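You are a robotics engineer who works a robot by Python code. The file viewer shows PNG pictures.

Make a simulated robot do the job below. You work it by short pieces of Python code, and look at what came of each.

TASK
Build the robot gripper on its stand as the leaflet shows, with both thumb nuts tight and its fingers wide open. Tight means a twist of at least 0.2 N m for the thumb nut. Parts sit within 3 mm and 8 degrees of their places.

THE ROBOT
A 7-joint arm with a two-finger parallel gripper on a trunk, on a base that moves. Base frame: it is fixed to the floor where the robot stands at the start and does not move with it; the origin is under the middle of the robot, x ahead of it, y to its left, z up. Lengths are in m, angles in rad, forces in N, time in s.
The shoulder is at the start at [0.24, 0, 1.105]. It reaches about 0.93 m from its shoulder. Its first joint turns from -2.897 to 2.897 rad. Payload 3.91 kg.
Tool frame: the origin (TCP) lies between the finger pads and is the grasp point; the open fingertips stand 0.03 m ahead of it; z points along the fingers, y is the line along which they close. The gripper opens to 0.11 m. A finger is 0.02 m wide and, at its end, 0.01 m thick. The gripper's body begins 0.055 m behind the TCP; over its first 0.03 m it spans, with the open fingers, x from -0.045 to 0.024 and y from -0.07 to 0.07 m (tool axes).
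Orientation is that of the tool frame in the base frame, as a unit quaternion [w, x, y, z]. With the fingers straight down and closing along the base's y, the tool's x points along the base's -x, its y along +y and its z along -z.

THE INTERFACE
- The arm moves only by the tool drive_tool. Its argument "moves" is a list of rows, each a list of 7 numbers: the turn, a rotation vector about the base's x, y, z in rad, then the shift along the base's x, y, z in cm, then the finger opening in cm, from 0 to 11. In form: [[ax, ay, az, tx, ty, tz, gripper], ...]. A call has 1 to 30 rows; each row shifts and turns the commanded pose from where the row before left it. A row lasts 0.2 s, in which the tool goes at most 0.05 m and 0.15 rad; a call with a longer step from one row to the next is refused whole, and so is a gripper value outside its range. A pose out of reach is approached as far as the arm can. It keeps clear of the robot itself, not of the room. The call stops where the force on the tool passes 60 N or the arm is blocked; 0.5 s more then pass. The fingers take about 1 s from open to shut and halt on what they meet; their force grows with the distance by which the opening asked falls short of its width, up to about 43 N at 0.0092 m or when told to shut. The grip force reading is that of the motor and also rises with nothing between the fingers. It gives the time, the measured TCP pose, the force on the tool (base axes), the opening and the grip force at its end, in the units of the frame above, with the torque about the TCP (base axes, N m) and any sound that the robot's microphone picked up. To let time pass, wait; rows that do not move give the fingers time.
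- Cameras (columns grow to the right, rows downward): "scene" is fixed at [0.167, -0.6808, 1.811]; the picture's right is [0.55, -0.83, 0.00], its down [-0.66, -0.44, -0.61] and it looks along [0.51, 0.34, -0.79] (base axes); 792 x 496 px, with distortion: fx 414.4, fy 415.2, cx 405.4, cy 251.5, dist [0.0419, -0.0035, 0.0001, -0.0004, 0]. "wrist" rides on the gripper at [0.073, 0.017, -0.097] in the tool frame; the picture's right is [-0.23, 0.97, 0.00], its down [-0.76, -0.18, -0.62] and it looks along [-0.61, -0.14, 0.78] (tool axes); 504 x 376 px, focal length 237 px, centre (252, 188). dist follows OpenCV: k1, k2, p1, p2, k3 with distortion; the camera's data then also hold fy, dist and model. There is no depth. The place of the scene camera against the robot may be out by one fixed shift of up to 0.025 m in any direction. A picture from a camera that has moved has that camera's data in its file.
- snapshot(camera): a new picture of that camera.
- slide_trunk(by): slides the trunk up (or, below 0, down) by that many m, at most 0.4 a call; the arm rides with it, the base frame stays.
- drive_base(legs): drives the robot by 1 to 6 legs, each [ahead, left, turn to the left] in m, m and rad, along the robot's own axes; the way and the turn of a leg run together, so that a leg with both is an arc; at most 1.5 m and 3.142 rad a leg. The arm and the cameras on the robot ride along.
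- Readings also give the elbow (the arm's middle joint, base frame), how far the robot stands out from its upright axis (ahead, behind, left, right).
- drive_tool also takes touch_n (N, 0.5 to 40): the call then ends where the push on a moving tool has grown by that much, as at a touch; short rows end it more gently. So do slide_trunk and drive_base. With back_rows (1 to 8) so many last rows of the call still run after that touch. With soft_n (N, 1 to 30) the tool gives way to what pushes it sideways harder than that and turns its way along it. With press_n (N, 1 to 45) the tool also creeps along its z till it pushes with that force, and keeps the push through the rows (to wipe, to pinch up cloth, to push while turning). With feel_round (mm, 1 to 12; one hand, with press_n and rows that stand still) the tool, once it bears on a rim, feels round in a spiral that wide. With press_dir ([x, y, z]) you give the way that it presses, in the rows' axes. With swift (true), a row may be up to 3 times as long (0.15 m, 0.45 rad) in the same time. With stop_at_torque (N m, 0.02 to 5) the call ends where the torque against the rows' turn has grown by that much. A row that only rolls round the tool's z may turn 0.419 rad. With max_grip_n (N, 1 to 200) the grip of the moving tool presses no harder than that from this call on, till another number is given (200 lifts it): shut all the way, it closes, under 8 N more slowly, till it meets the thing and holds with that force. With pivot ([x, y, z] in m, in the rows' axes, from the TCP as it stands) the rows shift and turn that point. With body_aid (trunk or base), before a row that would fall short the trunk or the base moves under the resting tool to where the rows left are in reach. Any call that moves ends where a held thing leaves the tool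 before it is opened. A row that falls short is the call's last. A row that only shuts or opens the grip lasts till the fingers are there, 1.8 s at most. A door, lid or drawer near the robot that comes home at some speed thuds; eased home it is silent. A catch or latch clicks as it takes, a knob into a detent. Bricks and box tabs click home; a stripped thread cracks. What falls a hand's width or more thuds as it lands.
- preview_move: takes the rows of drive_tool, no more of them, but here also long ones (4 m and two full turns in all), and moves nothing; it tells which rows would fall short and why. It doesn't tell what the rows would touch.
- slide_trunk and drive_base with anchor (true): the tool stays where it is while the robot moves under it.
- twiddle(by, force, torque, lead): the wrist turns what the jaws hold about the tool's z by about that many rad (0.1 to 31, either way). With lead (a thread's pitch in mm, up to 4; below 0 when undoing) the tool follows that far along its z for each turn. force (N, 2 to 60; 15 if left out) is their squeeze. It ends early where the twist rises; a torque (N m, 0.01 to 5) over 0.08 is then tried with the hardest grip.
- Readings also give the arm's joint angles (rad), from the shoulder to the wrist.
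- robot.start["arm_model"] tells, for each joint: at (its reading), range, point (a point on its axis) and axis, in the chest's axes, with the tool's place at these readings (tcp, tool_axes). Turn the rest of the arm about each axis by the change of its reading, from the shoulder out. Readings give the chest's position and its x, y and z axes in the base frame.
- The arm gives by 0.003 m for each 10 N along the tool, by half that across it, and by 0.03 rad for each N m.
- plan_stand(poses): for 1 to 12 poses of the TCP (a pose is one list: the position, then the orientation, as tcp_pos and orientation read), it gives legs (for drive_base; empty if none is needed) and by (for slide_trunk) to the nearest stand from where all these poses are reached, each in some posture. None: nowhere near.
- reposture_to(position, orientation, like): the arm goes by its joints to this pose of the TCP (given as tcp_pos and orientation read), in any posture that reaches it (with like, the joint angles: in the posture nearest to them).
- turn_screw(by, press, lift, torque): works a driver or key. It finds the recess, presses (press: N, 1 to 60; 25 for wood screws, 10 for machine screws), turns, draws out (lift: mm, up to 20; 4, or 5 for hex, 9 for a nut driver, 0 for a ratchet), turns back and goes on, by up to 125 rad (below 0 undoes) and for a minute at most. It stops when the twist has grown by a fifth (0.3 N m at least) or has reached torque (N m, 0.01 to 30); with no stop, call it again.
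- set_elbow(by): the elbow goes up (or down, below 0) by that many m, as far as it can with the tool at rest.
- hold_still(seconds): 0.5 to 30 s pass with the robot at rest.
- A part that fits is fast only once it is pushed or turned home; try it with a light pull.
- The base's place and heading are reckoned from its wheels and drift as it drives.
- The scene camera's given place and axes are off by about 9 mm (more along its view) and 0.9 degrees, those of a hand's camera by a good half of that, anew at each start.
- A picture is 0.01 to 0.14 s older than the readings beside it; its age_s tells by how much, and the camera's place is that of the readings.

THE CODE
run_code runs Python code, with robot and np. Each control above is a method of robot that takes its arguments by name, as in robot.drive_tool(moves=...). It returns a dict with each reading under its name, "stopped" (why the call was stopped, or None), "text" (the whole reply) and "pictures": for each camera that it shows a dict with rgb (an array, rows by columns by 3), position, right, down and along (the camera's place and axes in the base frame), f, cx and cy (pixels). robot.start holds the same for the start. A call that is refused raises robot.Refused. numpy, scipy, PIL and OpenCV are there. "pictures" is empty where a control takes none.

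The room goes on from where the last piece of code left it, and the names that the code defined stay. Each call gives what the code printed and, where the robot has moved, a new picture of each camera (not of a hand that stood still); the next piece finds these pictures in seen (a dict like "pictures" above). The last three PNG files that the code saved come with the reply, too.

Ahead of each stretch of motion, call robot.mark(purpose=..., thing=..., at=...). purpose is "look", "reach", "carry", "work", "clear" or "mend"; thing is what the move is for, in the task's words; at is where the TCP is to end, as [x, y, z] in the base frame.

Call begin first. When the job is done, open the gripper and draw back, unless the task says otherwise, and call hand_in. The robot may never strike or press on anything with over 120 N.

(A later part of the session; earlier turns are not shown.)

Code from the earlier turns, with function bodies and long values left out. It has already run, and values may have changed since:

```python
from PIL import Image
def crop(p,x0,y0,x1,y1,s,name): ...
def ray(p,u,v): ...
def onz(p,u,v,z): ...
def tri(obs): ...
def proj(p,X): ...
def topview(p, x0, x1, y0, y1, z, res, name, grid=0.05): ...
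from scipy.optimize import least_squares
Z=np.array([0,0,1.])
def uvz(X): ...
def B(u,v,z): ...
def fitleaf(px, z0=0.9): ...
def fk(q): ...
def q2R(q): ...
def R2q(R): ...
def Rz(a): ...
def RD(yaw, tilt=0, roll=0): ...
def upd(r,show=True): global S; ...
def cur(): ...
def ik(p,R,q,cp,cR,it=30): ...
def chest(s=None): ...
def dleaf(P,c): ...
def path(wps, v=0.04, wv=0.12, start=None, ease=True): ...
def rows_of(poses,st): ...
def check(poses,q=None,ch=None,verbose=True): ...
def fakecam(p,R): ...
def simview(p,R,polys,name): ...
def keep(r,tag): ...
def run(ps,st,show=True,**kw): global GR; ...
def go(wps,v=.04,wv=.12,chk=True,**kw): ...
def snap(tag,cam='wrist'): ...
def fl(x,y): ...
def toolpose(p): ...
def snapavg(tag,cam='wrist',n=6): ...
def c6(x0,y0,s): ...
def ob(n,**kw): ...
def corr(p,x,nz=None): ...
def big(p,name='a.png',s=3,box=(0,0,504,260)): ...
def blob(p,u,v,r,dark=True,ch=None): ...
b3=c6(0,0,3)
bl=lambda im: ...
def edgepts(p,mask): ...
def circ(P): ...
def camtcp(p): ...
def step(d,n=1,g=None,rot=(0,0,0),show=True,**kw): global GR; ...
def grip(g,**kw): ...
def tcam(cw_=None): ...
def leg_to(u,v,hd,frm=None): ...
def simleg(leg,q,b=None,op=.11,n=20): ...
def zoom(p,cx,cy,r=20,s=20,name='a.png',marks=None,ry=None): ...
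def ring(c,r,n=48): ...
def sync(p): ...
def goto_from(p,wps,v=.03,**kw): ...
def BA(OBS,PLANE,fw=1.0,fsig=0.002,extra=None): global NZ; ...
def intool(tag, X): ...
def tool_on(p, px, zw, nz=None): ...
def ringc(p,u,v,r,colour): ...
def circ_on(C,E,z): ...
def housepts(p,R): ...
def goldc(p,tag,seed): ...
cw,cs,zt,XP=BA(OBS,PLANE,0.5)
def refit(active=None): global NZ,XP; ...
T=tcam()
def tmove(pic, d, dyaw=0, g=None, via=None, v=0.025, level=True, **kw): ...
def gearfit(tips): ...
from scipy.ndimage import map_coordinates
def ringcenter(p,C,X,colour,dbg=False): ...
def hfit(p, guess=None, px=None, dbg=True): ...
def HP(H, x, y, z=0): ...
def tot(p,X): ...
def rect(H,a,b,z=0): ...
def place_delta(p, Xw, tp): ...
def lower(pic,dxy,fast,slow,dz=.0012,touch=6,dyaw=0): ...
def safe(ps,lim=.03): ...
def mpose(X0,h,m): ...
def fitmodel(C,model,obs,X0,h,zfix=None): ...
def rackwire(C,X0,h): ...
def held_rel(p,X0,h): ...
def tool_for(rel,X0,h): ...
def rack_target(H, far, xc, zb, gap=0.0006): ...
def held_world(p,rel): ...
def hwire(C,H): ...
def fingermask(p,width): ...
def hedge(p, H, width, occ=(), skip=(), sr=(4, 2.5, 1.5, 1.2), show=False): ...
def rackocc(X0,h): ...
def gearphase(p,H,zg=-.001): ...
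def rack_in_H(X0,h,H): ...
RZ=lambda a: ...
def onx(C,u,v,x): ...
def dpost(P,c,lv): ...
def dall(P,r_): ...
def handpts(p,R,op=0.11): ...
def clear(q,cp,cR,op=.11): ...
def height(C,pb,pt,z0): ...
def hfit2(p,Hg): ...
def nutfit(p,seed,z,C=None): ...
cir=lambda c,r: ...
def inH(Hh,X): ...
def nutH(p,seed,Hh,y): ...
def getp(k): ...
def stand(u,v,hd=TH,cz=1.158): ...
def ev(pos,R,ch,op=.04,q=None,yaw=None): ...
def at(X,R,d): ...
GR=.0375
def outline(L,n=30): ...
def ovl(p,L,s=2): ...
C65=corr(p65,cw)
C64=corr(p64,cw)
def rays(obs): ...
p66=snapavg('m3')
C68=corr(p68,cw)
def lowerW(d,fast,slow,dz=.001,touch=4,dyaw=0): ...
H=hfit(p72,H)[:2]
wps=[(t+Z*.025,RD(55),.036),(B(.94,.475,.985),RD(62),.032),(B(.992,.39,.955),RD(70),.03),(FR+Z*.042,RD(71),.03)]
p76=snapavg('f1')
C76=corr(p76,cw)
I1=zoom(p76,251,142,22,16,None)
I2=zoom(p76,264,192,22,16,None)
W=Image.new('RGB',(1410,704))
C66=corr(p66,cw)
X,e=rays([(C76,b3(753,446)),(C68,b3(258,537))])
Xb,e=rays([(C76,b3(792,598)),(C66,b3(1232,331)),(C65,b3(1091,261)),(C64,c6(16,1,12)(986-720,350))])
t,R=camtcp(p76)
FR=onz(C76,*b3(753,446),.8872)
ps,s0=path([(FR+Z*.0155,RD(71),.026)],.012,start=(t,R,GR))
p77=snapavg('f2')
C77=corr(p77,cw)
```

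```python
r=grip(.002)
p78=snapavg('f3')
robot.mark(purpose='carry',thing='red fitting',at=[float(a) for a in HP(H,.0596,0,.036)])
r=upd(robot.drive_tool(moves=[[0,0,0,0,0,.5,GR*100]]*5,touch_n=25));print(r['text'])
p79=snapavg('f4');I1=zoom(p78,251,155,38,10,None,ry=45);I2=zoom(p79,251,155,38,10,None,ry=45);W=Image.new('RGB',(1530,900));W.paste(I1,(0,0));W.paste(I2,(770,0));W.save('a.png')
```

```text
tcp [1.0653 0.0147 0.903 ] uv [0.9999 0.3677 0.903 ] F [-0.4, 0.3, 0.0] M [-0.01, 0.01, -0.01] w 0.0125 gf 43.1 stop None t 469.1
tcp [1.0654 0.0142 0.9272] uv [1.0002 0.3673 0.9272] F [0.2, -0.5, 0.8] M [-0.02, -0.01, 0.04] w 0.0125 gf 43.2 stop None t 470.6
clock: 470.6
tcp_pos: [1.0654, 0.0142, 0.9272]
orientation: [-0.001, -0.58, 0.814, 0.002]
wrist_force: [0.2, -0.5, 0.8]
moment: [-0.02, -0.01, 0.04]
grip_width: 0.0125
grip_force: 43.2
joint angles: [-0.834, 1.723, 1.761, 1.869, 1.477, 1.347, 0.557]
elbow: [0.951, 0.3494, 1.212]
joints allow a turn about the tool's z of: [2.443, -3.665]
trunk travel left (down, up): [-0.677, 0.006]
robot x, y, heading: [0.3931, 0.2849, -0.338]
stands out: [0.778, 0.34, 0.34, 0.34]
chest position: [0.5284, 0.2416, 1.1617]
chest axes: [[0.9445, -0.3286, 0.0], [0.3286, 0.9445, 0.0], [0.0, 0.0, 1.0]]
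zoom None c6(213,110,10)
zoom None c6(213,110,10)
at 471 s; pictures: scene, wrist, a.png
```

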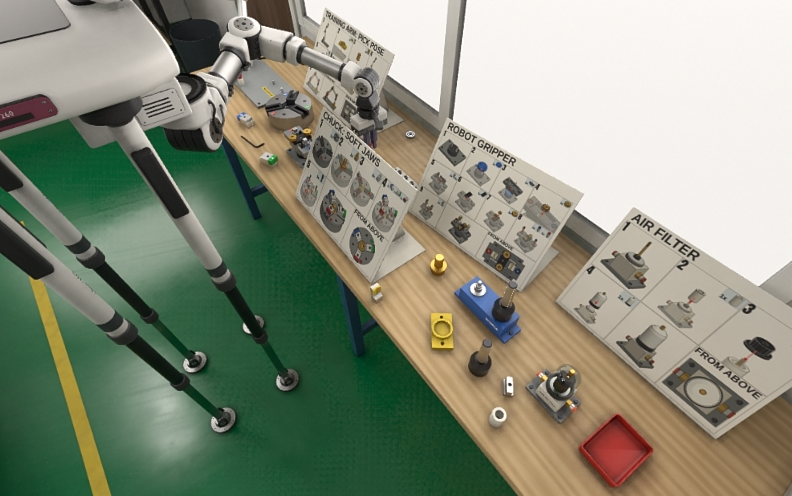

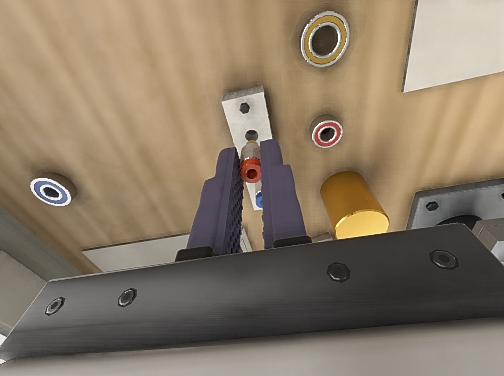

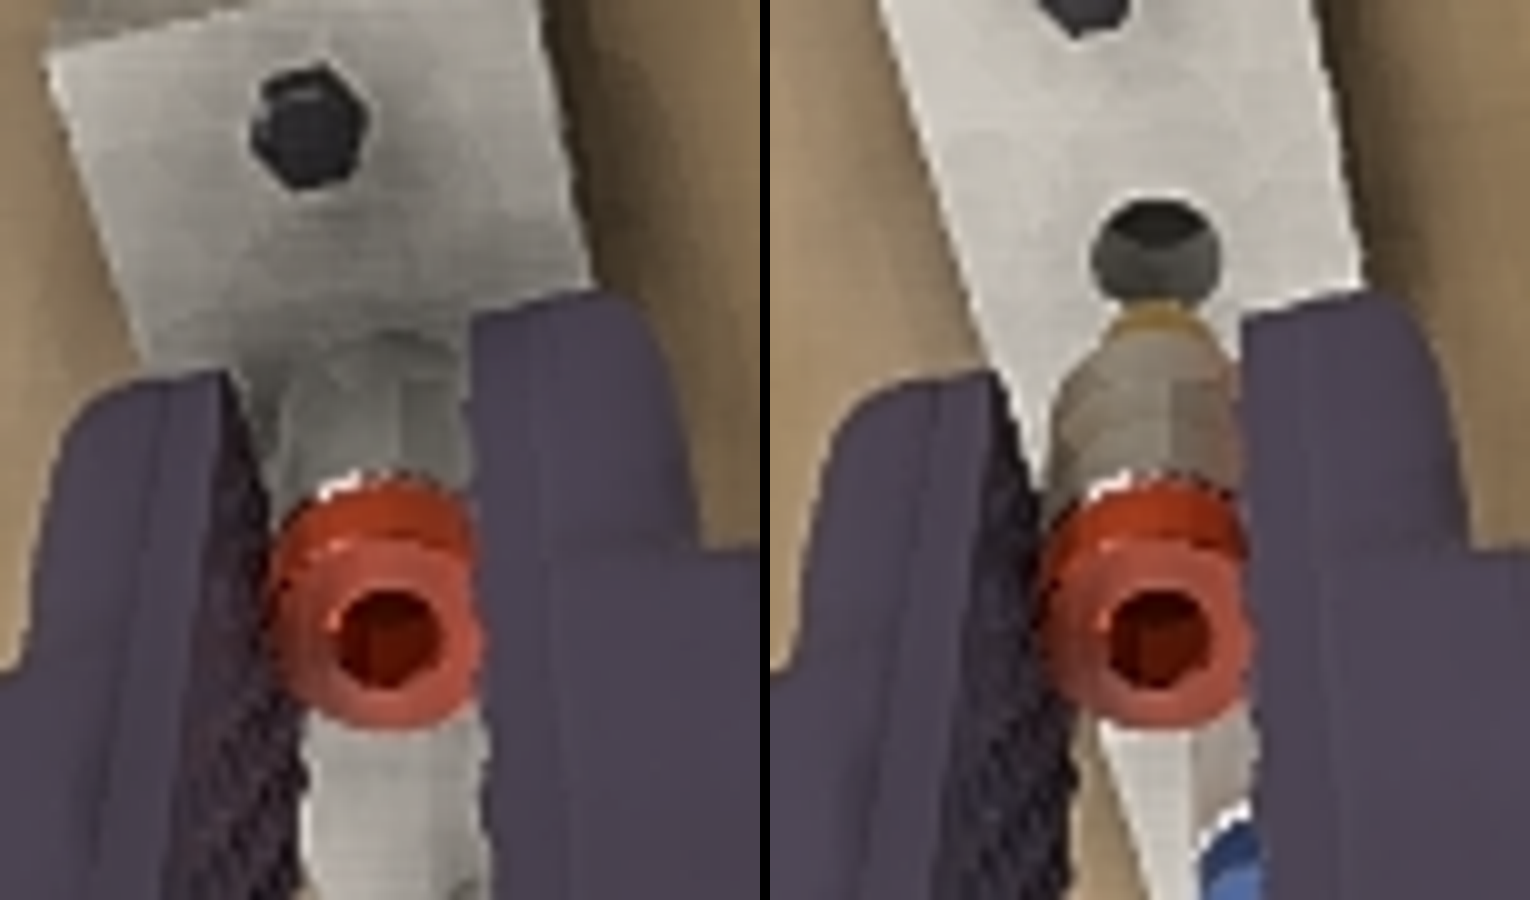

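```python
Ft=onz(T,251.1,173.2,.0158);print(Ft)
def cirT(c,r): return cir(c,r)
marks=[proj(T,cir(Ft,.0068)),proj(T,cir(Ft+[0,0,.0205],.007)),proj(T,cir(Ft+[0,0,.0305],.004))]
zoom(p79,251,155,30,14,'a.png',marks,ry=38)
C79=corr(p79,cw);print(tot(p79,onz(C79,251.2,135.0,.8667)))
HD=(B(.8235,.5205,.92),np.radians(70.0))
port=HP(HD,.0596,0);t,R=cur();Rp=RD(71)
pre=port+Z*.025-Rp@(Ft+[0,0,.0305])
wps=[(B(.985,.41,.975),RD(71),GR),(B(.92,.52,1.0),RD(71),GR),(pre,Rp,GR)]
ps,s0=path(wps,.035);ps.append(ps[-1]);q=check(ps);print(uvz(pre))
```

```text
[-5.97290304e-04  8.30745597e-05  1.58000000e-02]
zoom a.png c6(221,117,14)
[3.96166848e-04 8.75678054e-05 6.18709538e-02]
11 rows; clear {'upper': (0.235, 'chuck'), 'elbow': (0.223, 'chuckbody'), 'fore': (0.09, 'chuck'), 'wrist': (0.086, 'chuck'), 'hand': (0.05, 'gold')} ikerr 0.0000 lim 0.25 q [-1.68  1.82  1.57  2.31  1.39  1.4   0.96] elbow uv [0.51 0.75 1.25]
[0.82421136 0.57950004 0.9913    ]
at 471 s; pictures: a.png
```

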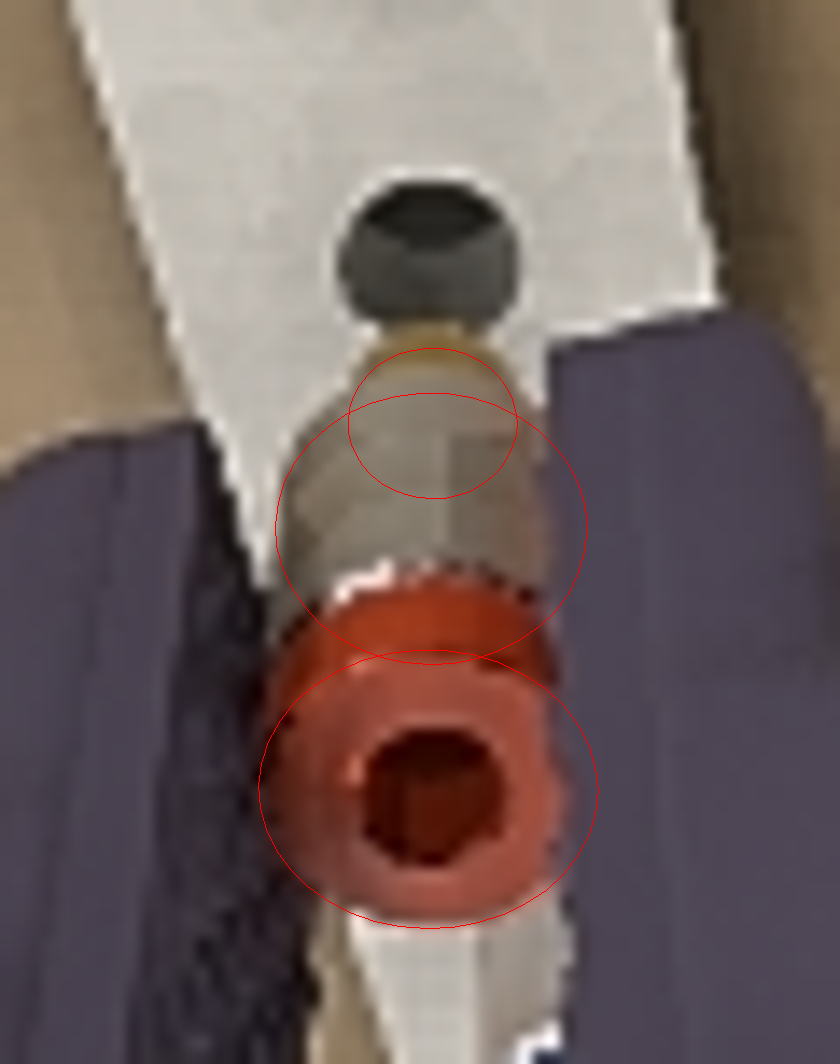

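```python
Ftip=Ft+[0,0,.033]
pre=port+Z*.018-Rp@Ftip
wps=[(B(.985,.41,.975),RD(71),GR),(B(.90,.545,1.005),RD(71),GR),(pre,Rp,GR)]
ps,s0=path(wps,.035);ps.append(ps[-1]);q=check(ps);safe(ps,.025);r=run(ps,s0)
p80=snapavg('f5');big(p80,box=(100,0,400,250),s=4)
```

```text
12 rows; clear {'upper': (0.234, 'chuck'), 'elbow': (0.223, 'chuckbody'), 'fore': (0.089, 'chuck'), 'wrist': (0.086, 'chuck'), 'hand': (0.05, 'gold')} ikerr 0.0000 lim 0.25 q [-1.68  1.81  1.58  2.31  1.4   1.4   0.95] elbow uv [0.51 0.76 1.25]
tcp [0.9701 0.2725 0.9863] uv [0.8245 0.5793 0.9863] F [0.2, -0.1, 0.0] M [0.02, 0.02, -0.01] w 0.0125 gf 43.3 stop None t 473.3
at 473 s; pictures: scene, wrist, a.png
```

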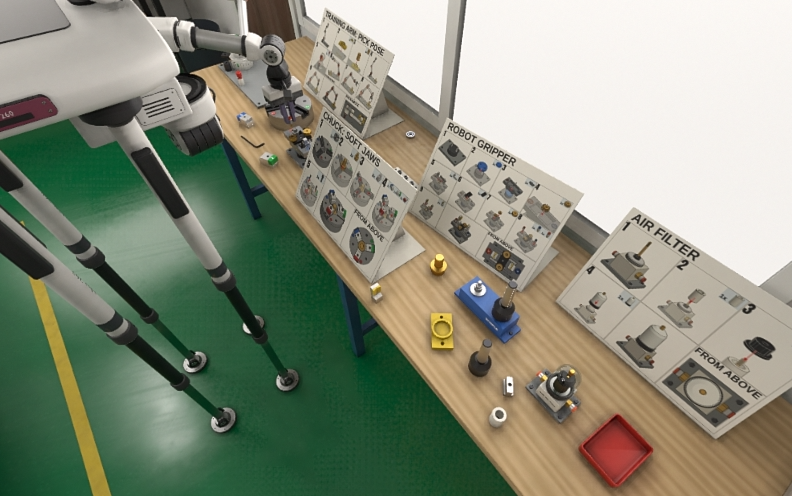

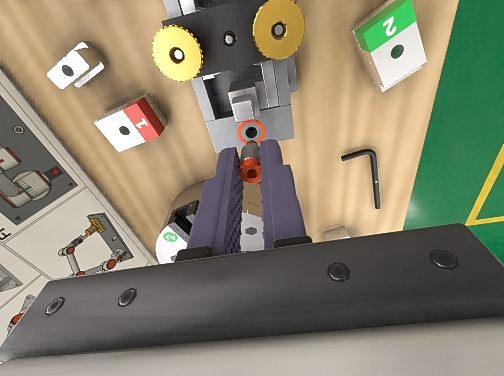

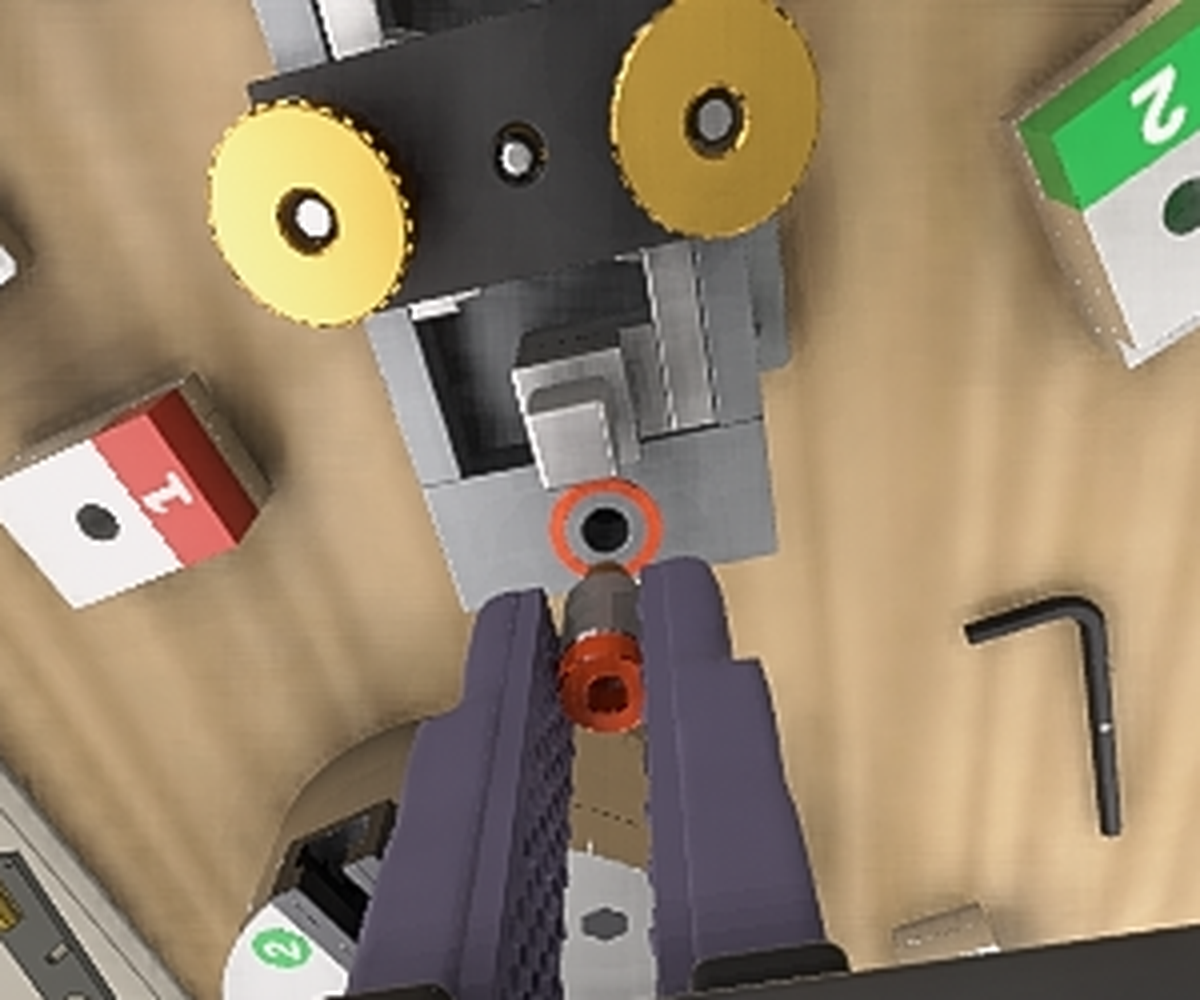

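```python
def tipc(p,uv,r=3.2):
    g=p['rgb'].astype(float)[...,2];u,v=uv
    for _ in range(5):
        U,V=np.meshgrid(np.arange(-r,r+.01,.2)+u,np.arange(-r,r+.01,.2)+v);G=map_coordinates(g,[V,U],order=1)
        m=((U-u)**2+(V-v)**2<=r*r);w=np.clip((G-.45*G[m].max())/(.2*G[m].max()),0,1)*m
        u,v=(U*w).sum()/w.sum(),(V*w).sum()/w.sum()
    return u,v
def hfit2(p,Hg,rings='r',studs=(-1,1),px=None):
    C=corr(p,cw);M=[];O=[]
    for c_ in rings:
        x=.0596 if c_=='r' else -.0596;M.append((x,0,0));O.append(ringcenter(p,C,HP(Hg,x,0),c_,True))
    for i,s_ in enumerate(studs):
        m=(0,.0263*s_,.0195);M.append(m);g_=proj(C,HP(Hg,*m))[0] if px is None else px[i]
        rr=.0032*237/np.linalg.norm(HP(Hg,*m)-C['position']);O.append(tipc(p,g_,rr))
    O=np.array(O);f=lambda x:(proj(C,np.array([HP((x[:3],x[3]),*m) for m in M]))-O).ravel()
    s=least_squares(f,np.r_[Hg[0],Hg[1]],x_scale=1e-3);print('housing',uvz(s.x[:3]).round(4),'hd %.2f'%np.degrees(s.x[3]),'res',s.fun.round(2))
    return s.x[:3],s.x[3]
b4=lambda x,y:(100+x/4-.5,y/4-.5)
H=hfit2(p80,HD,px=[b4(714,119),b4(313,217)])
C80=corr(p80,cw);P=onz(C80,*ringcenter(p80,C80,HP(H,.0596,0),'r'),H[0][2]);print(tot(p80,P).round(4),Ftip)
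zoom(p80,251,150,30,14,'a.png',[proj(C80,cir(P,.004)),proj(C80,cir(P,.0088)),proj(T,cir(Ftip,.004)),proj(T,cir(Ft,.0068))],ry=38)
```

```text
r 64 0.0088 7e-05
housing [0.8235 0.5193 0.9204] hd 69.98 res [ 0.05  0.03 -0.04  0.02  0.   -0.05]
[ 0.0006 -0.      0.0659] [-5.97290304e-04  8.30745597e-05  4.88000000e-02]
zoom a.png c6(221,112,14)
at 473 s; pictures: a.png
```

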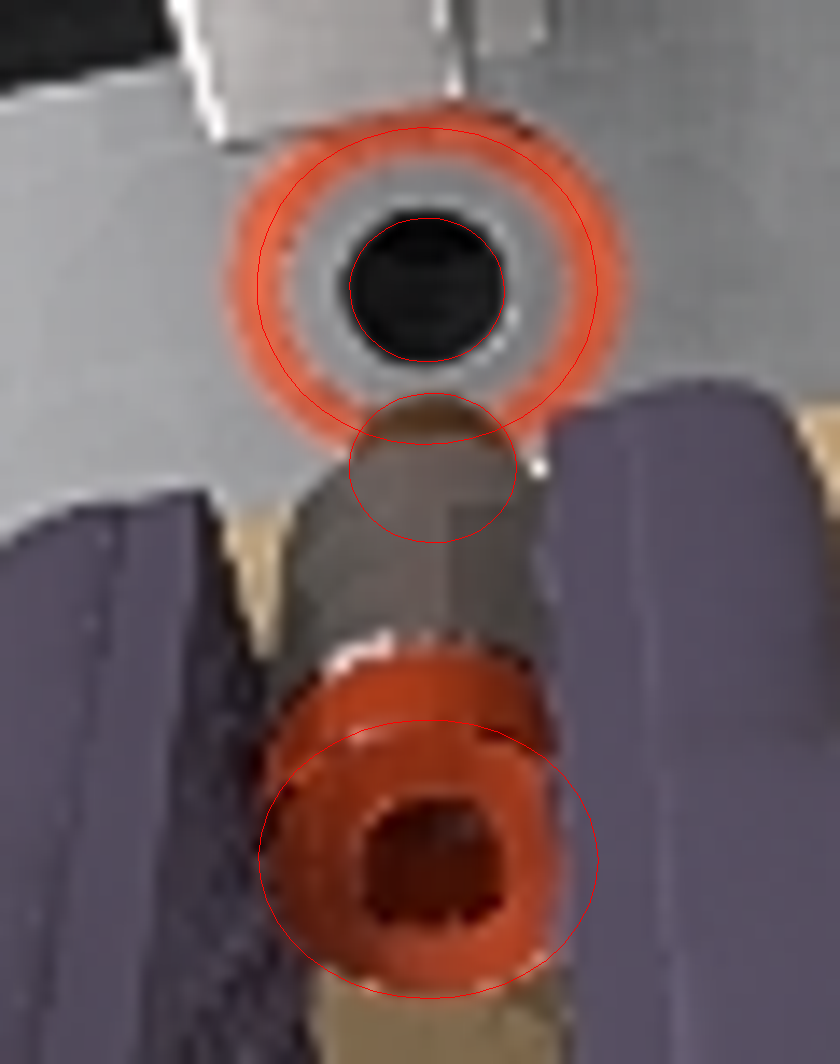

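```python
t,R=camtcp(p80);d=P-(t+R@Ftip)
r=lowerW(d,.013,.016,dz=.0015,touch=4)
p81=snapavg('f6');H=hfit2(p81,H,rings='',px=None) if False else H
big(p81,box=(100,0,400,250),s=4)
t,R=camtcp(p81);print(inH(H,t+R@Ftip).round(4))
```

```text
tcp [0.9699 0.2712 0.9592] uv [0.8247 0.578  0.9592] F [1.1, -0.4, -0.1] M [-0.01, 0.0, 0.0] w 0.0125 gf 43.1 stop stopped in row 14: the force on the tool changed by as much as was asked; the commanded pose now lies on the row's line, as far along as the tool got t 476.9
clock: 476.9
tcp_pos: [0.9699, 0.2712, 0.9592]
orientation: [-0.001, -0.58, 0.814, 0.001]
wrist_force: [1.1, -0.4, -0.1]
moment: [-0.01, 0.0, 0.0]
grip_width: 0.0125
grip_force: 43.1
joint angles: [-1.662, 1.784, 1.662, 2.316, 1.471, 1.363, 0.932]
elbow: [0.7445, 0.5405, 1.2351]
joints allow a turn about the tool's z of: [2.094, -3.316]
trunk travel left (down, up): [-0.677, 0.006]
robot x, y, heading: [0.3931, 0.2849, -0.338]
stands out: [0.604, 0.34, 0.428, 0.34]
chest position: [0.5284, 0.2416, 1.1617]
chest axes: [[0.9445, -0.3286, 0.0], [0.3286, 0.9445, 0.0], [0.0, 0.0, 1.0]]
heard: snap
stopped in row 14: the force on the tool changed by as much as was asked; the commanded pose now lies on the row's line, as far along as the tool got
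[ 0.0602 -0.0006 -0.0097]
at 477 s; pictures: scene, wrist, a.png
```

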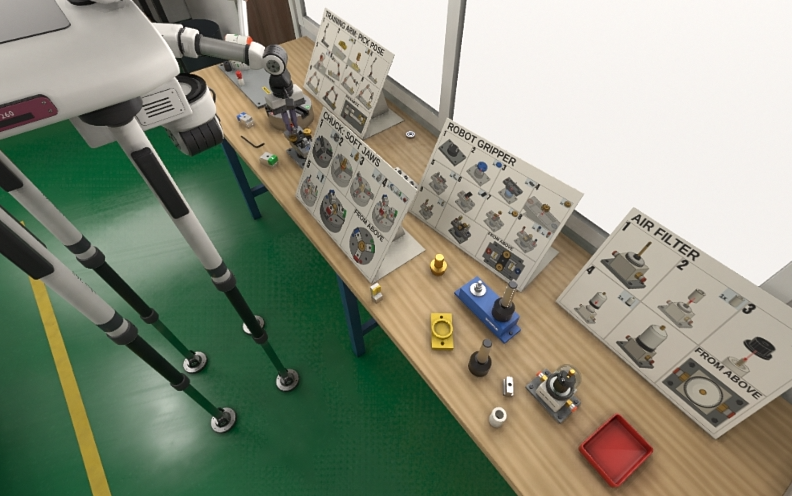

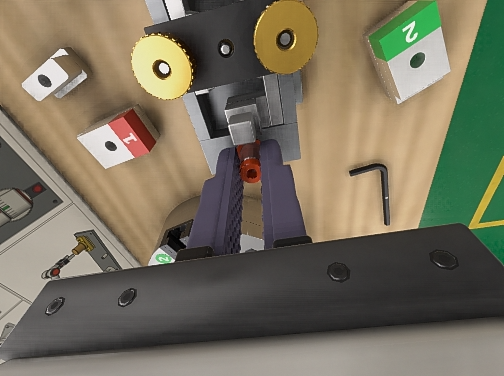

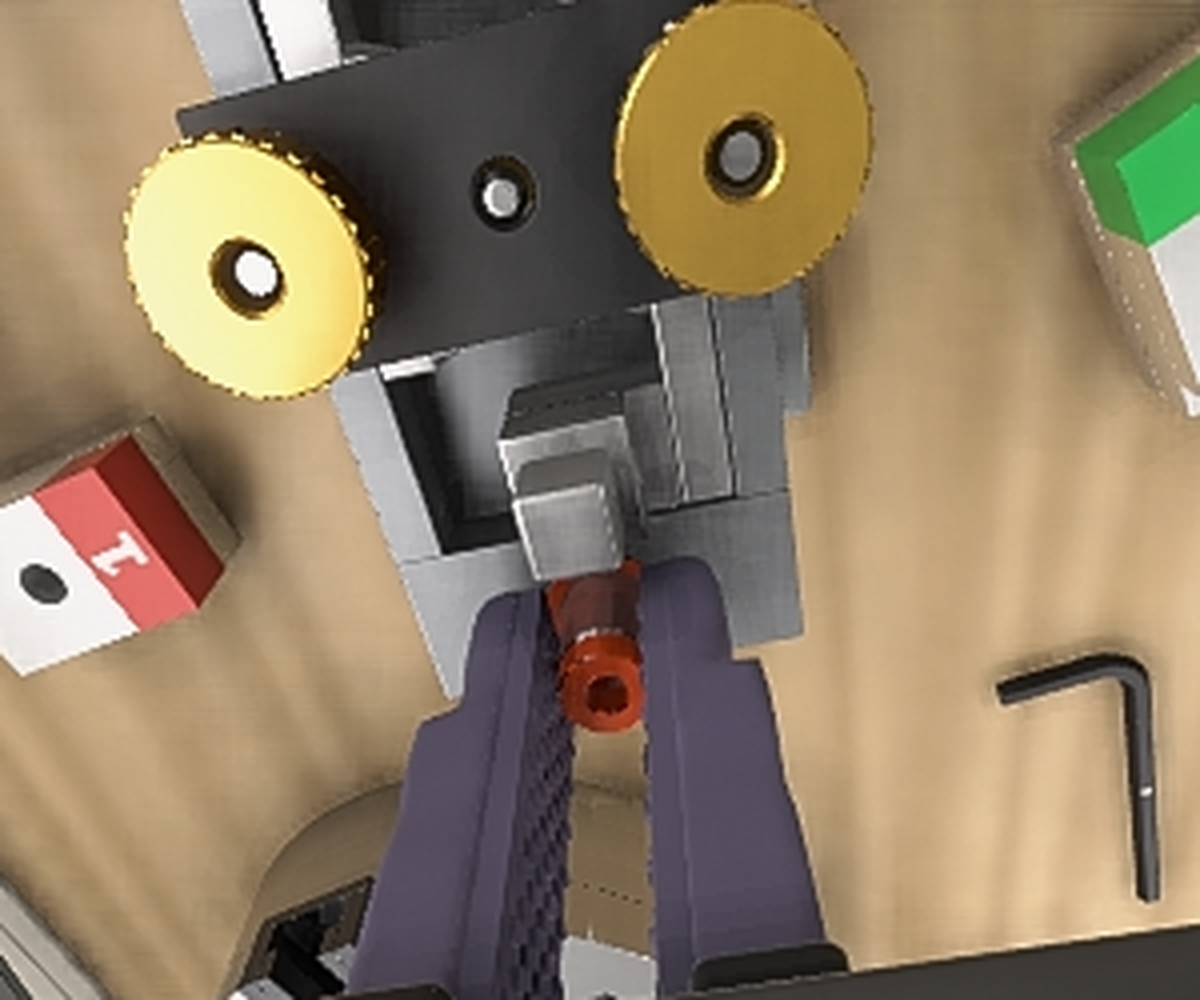

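```python
robot.mark(purpose='work',thing='red fitting',at=[float(a) for a in cur()[0]])
r=upd(robot.drive_tool(moves=[[0,0,0,0,0,.04,GR*100]]*4+[[0,0,0,0,0,0,GR*100]]*2,touch_n=3));print(r['text'])
p82=snapavg('f7')
I1=zoom(p81,240,110,75,5,None,ry=90);I2=zoom(p82,240,110,75,5,None,ry=90);W=Image.new('RGB',(1510,900));W.paste(I1,(0,0));W.paste(I2,(760,0));W.save('a.png')
for p in (p81,p82): print(tipc(p,b4(740,157),5),tipc(p,b4(256,273),5))
```

```text
tcp [0.9696 0.2714 0.9592] uv [0.8244 0.5781 0.9592] F [-0.3, -0.5, 0.3] M [-0.02, -0.04, 0.08] w 0.0125 gf 43.3 stop stopped in row 3: the force on the tool changed by as much as was asked; the commanded pose now lies on the row's line, as far along as the tool got t 477.9
clock: 477.9
tcp_pos: [0.9696, 0.2714, 0.9592]
orientation: [-0.001, -0.582, 0.813, 0.001]
wrist_force: [-0.3, -0.5, 0.3]
moment: [-0.02, -0.04, 0.08]
grip_width: 0.0125
grip_force: 43.3
joint angles: [-1.663, 1.784, 1.662, 2.316, 1.471, 1.363, 0.932]
elbow: [0.74, 0.5427, 1.2335]
joints allow a turn about the tool's z of: [1.92, -3.316]
trunk travel left (down, up): [-0.677, 0.006]
robot x, y, heading: [0.3931, 0.2849, -0.338]
stands out: [0.604, 0.34, 0.428, 0.34]
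chest position: [0.5284, 0.2416, 1.1617]
chest axes: [[0.9445, -0.3286, -0.0001], [0.3286, 0.9445, 0.0], [0.0, -0.0001, 1.0]]
stopped in row 3: the force on the tool changed by as much as was asked; the commanded pose now lies on the row's line, as far along as the tool got
zoom None c6(165,20,5)
zoom None c6(165,20,5)
(np.float64(284.75340979984816), np.float64(38.6965903975963)) (np.float64(163.48271095028397), np.float64(67.81603845180037))
(np.float64(284.51907205267156), np.float64(38.60066429029043)) (np.float64(163.3113682286361), np.float64(67.92111014158593))
at 478 s; pictures: scene, wrist, a.png
```

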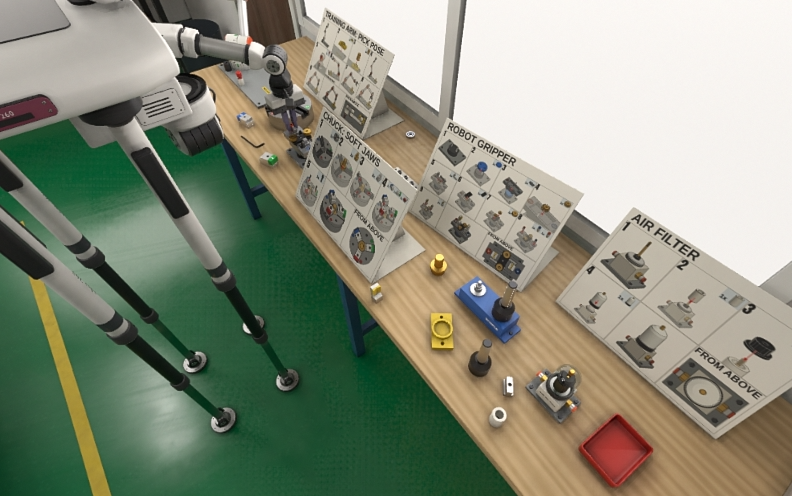

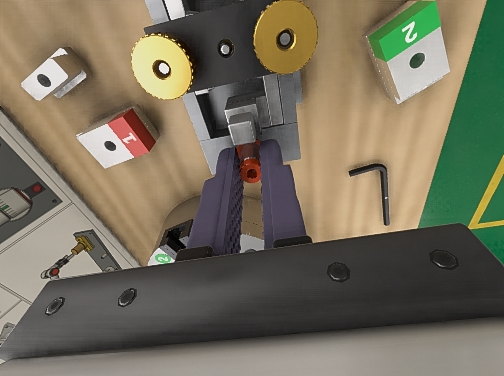

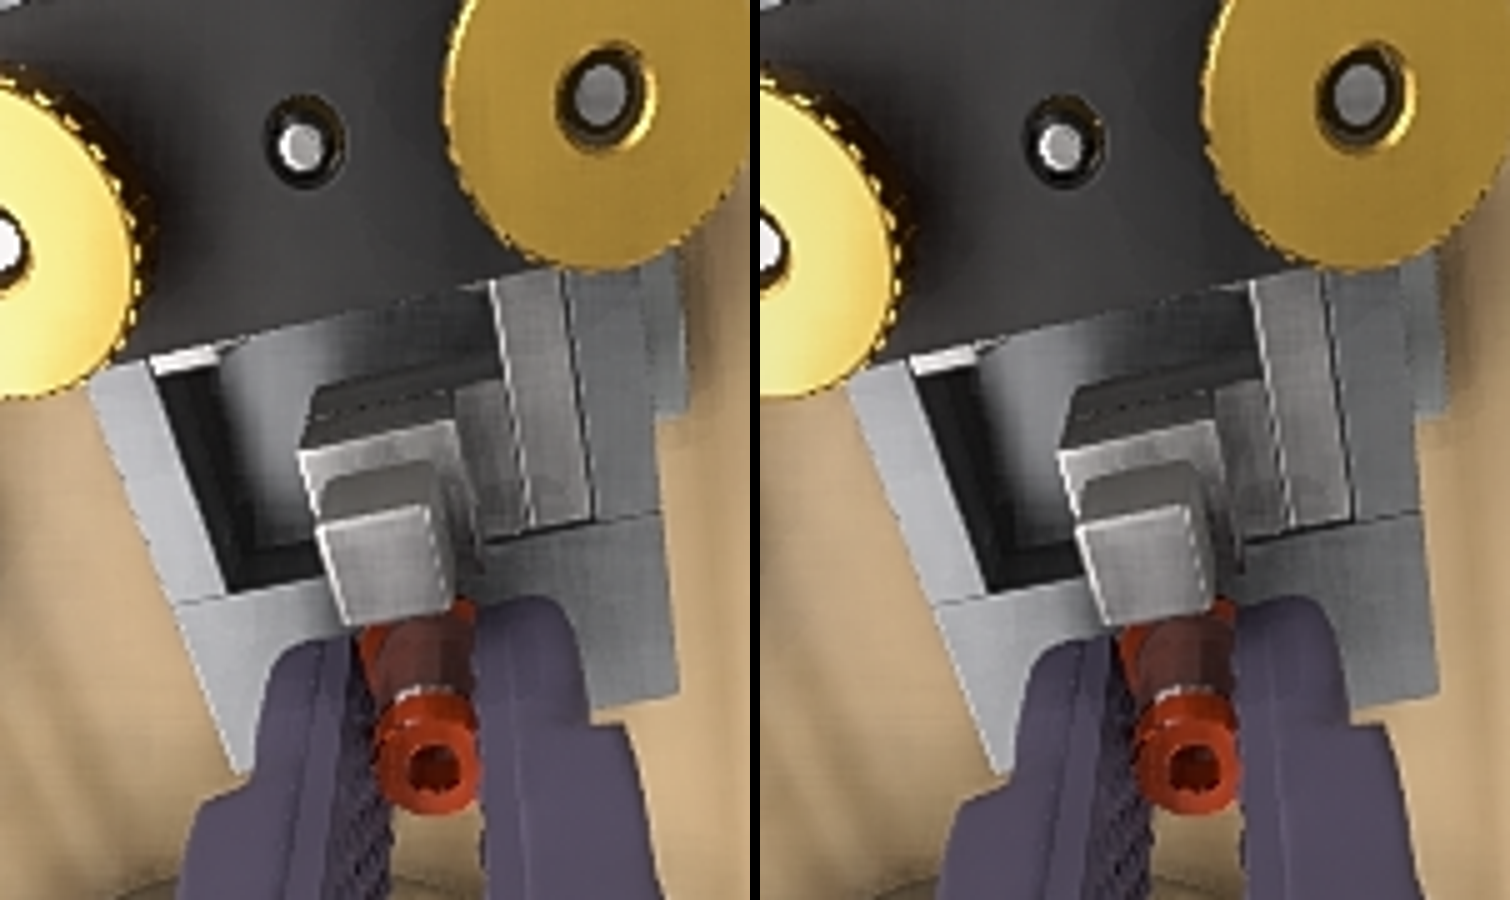

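```python
robot.mark(purpose='clear',thing='red fitting',at=[float(a) for a in cur()[0]+Z*.03])
r=grip(.026)
t,R=cur();FB=B(.9992,.4128,.8872)
robot.mark(purpose='reach',thing='blue fitting',at=[float(a) for a in FB+Z*.0155])
wps=[(t+Z*.028,RD(72),.026),(B(.90,.52,1.0),RD(110),.028),(B(.985,.43,.965),RD(152),.028),(FB+Z*.04,RD(161),.028)]
ps,s0=path(wps,.035,.13);ps.append(ps[-1]);q=check(ps);safe(ps,.025)
r=run(ps,s0)
p83=snapavg('f8');big(p83,box=(0,0,504,300))
```

```text
tcp [0.9696 0.2715 0.9592] uv [0.8244 0.5781 0.9592] F [0.7, 0.4, -0.3] M [0.01, 0.0, 0.02] w 0.0269 gf 0.0 stop None t 478.7
15 rows; clear {'upper': (0.246, 'chuck'), 'elbow': (0.255, 'chuckbody'), 'fore': (0.102, 'chuck'), 'wrist': (0.078, 'arm'), 'hand': (0.036, 'gold')} ikerr 0.0000 lim 0.25 q [-0.9   1.84  1.86  1.88  1.39  1.22 -0.91] elbow uv [0.76 0.66 1.25]
tcp [1.0775 0.0579 0.9246] uv [0.9971 0.4125 0.9246] F [0.5, -0.2, -0.2] M [0.0, -0.05, 0.01] w 0.0275 gf 0.1 stop None t 482.1
at 482 s; pictures: scene, wrist, a.png
```

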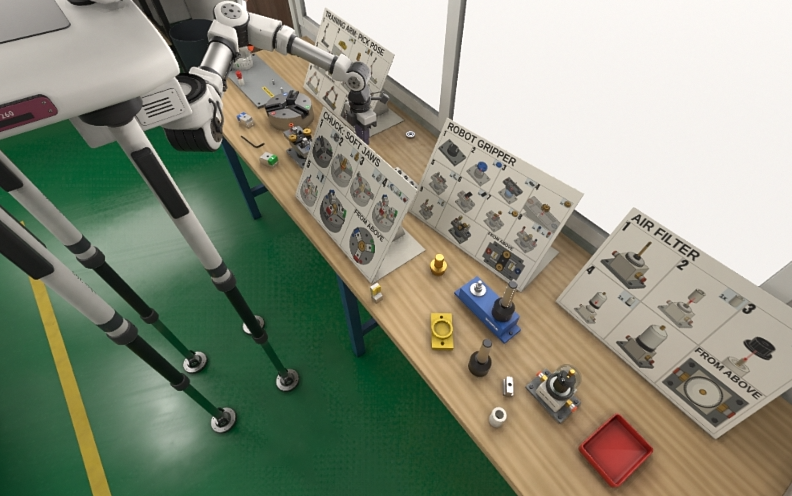

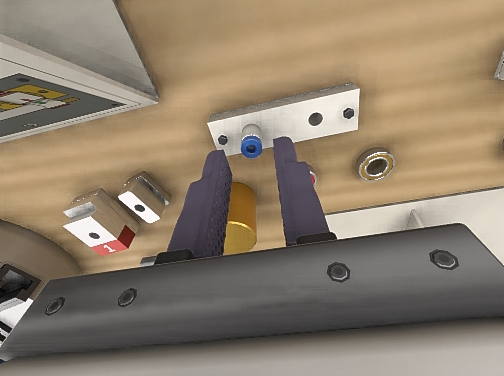

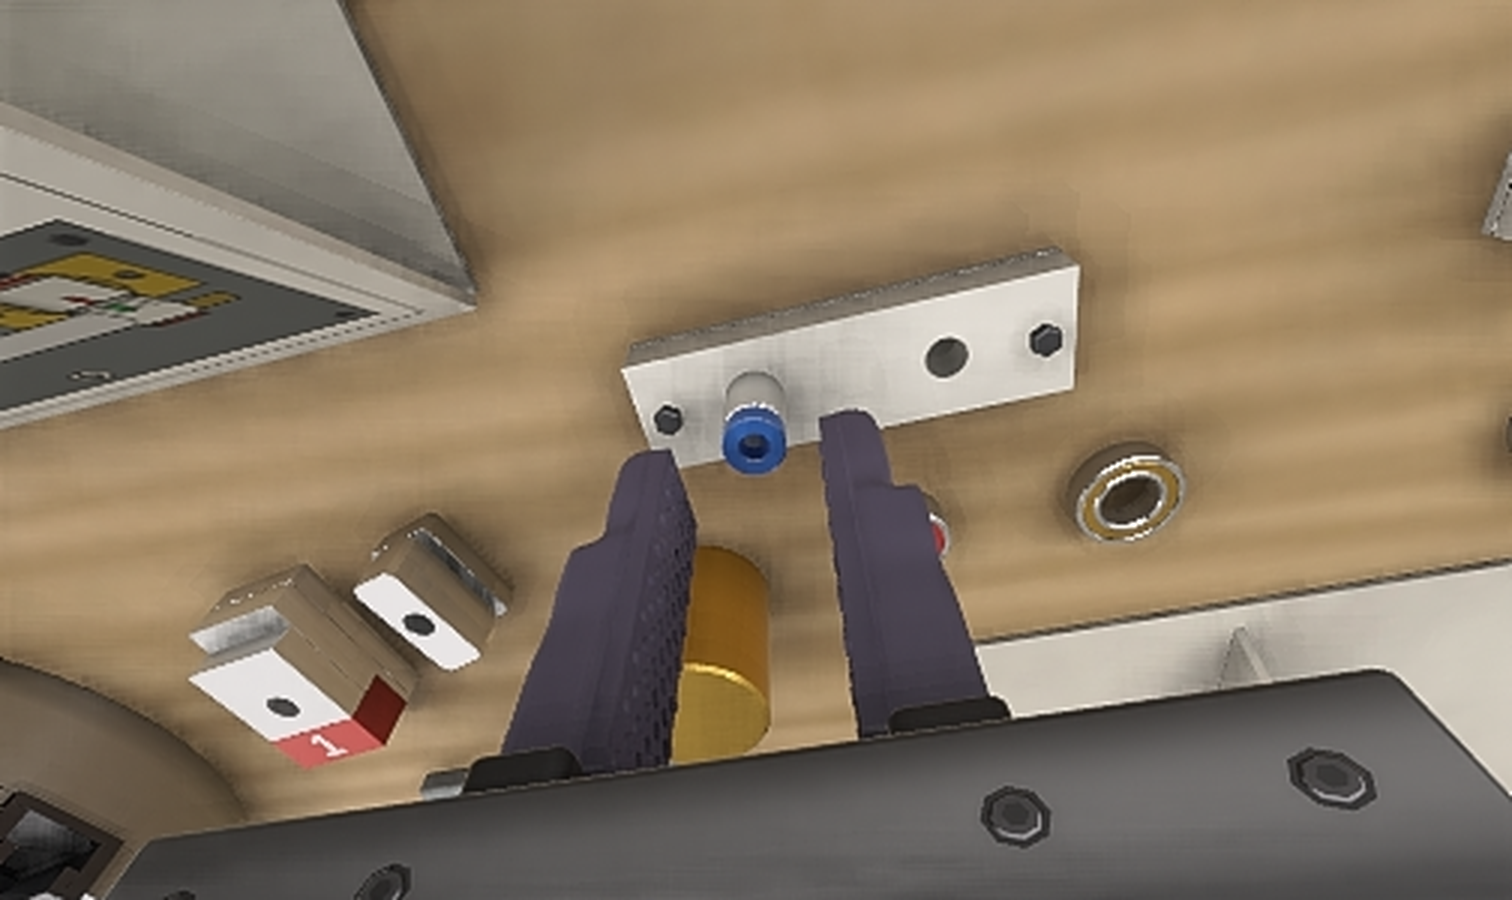

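```python
C83=corr(p83,cw);t,R=camtcp(p83);FB=onz(C83,*b3(754.5,445),.8872);print(uvz(FB).round(4),tot(p83,FB).round(4),uvz(t).round(4))
ps,s0=path([(FB+Z*.0158,RD(161),.026)],.012,start=(t,R,GR));ps.append(ps[-1]);r=run(ps,s0)
p84=snapavg('f9');C84=corr(p84,cw);zoom(p84,251,160,50,10,'a.png',[proj(C84,cir(FB,.0068)),proj(T,cir(Ft,.0068))],ry=45)
```

```text
[0.9984 0.4127 0.8872] [0.0023 0.0005 0.0396] [0.9963 0.4129 0.9268]
tcp [1.0828 0.0561 0.9012] uv [1.0027 0.4126 0.9012] F [0.4, -0.2, -0.6] M [0.01, 0.0, -0.01] w 0.0257 gf 0.0 stop None t 483.4
zoom a.png c6(201,115,10)
at 483 s; pictures: scene, wrist, a.png
```

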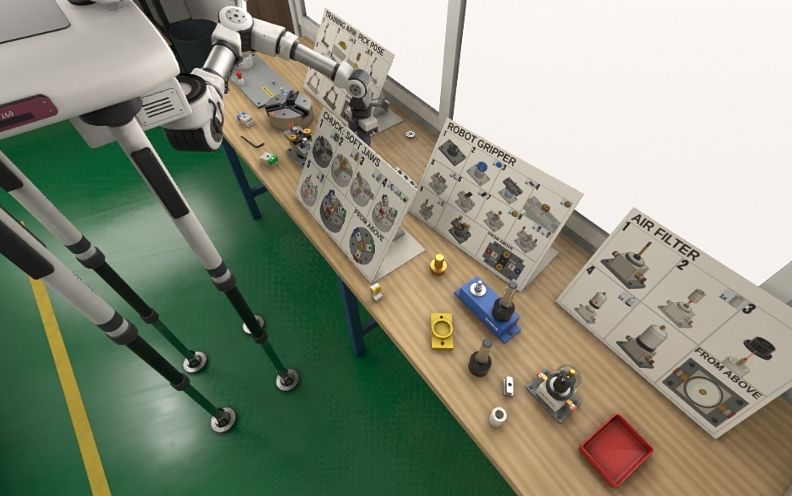

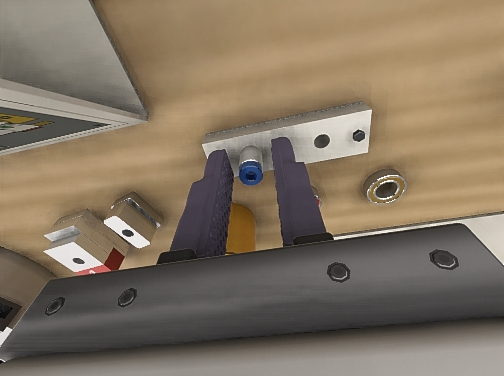

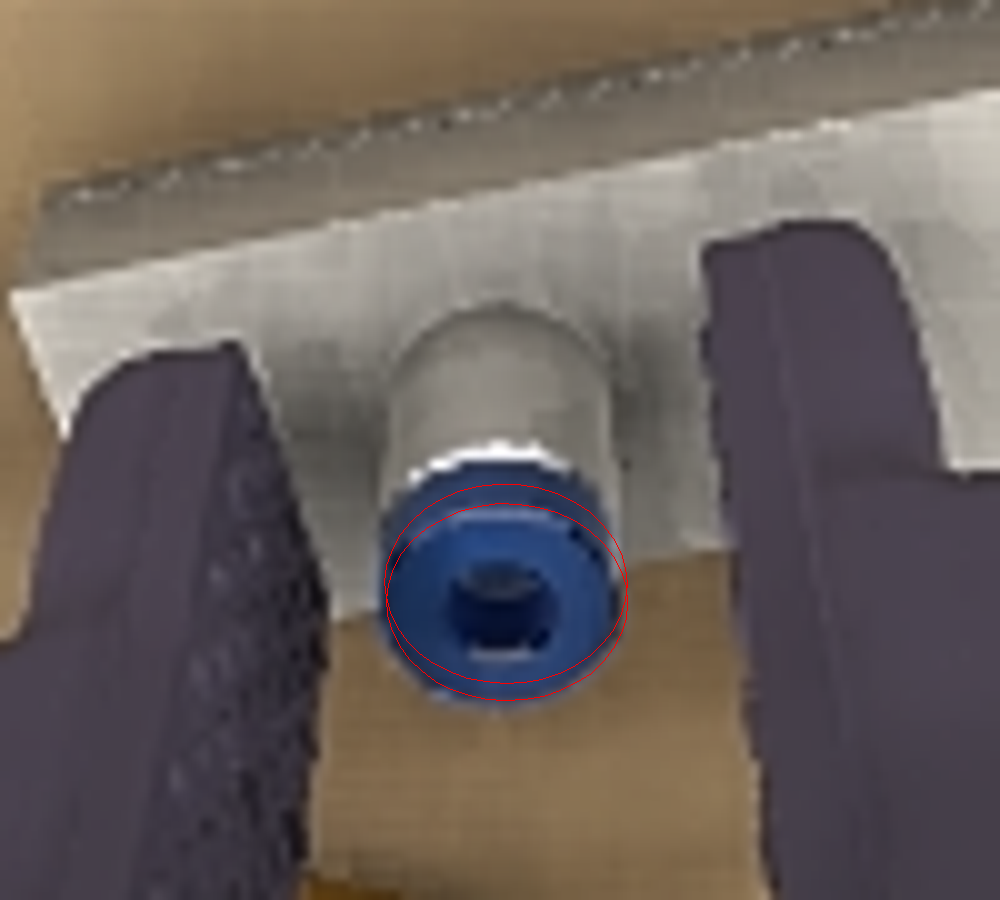

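```python
r=grip(.002)
p85=snapavg('f10')
robot.mark(purpose='carry',thing='blue fitting',at=[float(a) for a in HP(H,-.0596,0,.039)])
r=upd(robot.drive_tool(moves=[[0,0,0,0,0,.5,GR*100]]*5,touch_n=25))
p86=snapavg('f11');I1=zoom(p85,251,155,38,10,None,ry=45);I2=zoom(p86,251,155,38,10,None,ry=45);W=Image.new('RGB',(1530,900));W.paste(I1,(0,0));W.paste(I2,(770,0));W.save('a.png')
print(camtcp(p85)[0],camtcp(p86)[0],camtcp(p78)[0],camtcp(p79)[0])
```

```text
tcp [1.0828 0.0561 0.9013] uv [1.0027 0.4126 0.9013] F [0.0, -0.2, -0.3] M [-0.02, 0.0, 0.02] w 0.0125 gf 42.7 stop None t 484.2
tcp [1.0823 0.0566 0.928 ] uv [1.002  0.4129 0.928 ] F [0.1, -0.4, 0.3] M [0.01, -0.03, 0.04] w 0.0125 gf 42.9 stop None t 485.6
zoom None c6(213,110,10)
zoom None c6(213,110,10)
[1.08033421 0.0568873  0.90307465] [1.079943   0.05708122 0.92896628] [1.06542858 0.01640684 0.90215245] [1.06475228 0.01531968 0.92857079]
at 486 s; pictures: scene, wrist, a.png
```

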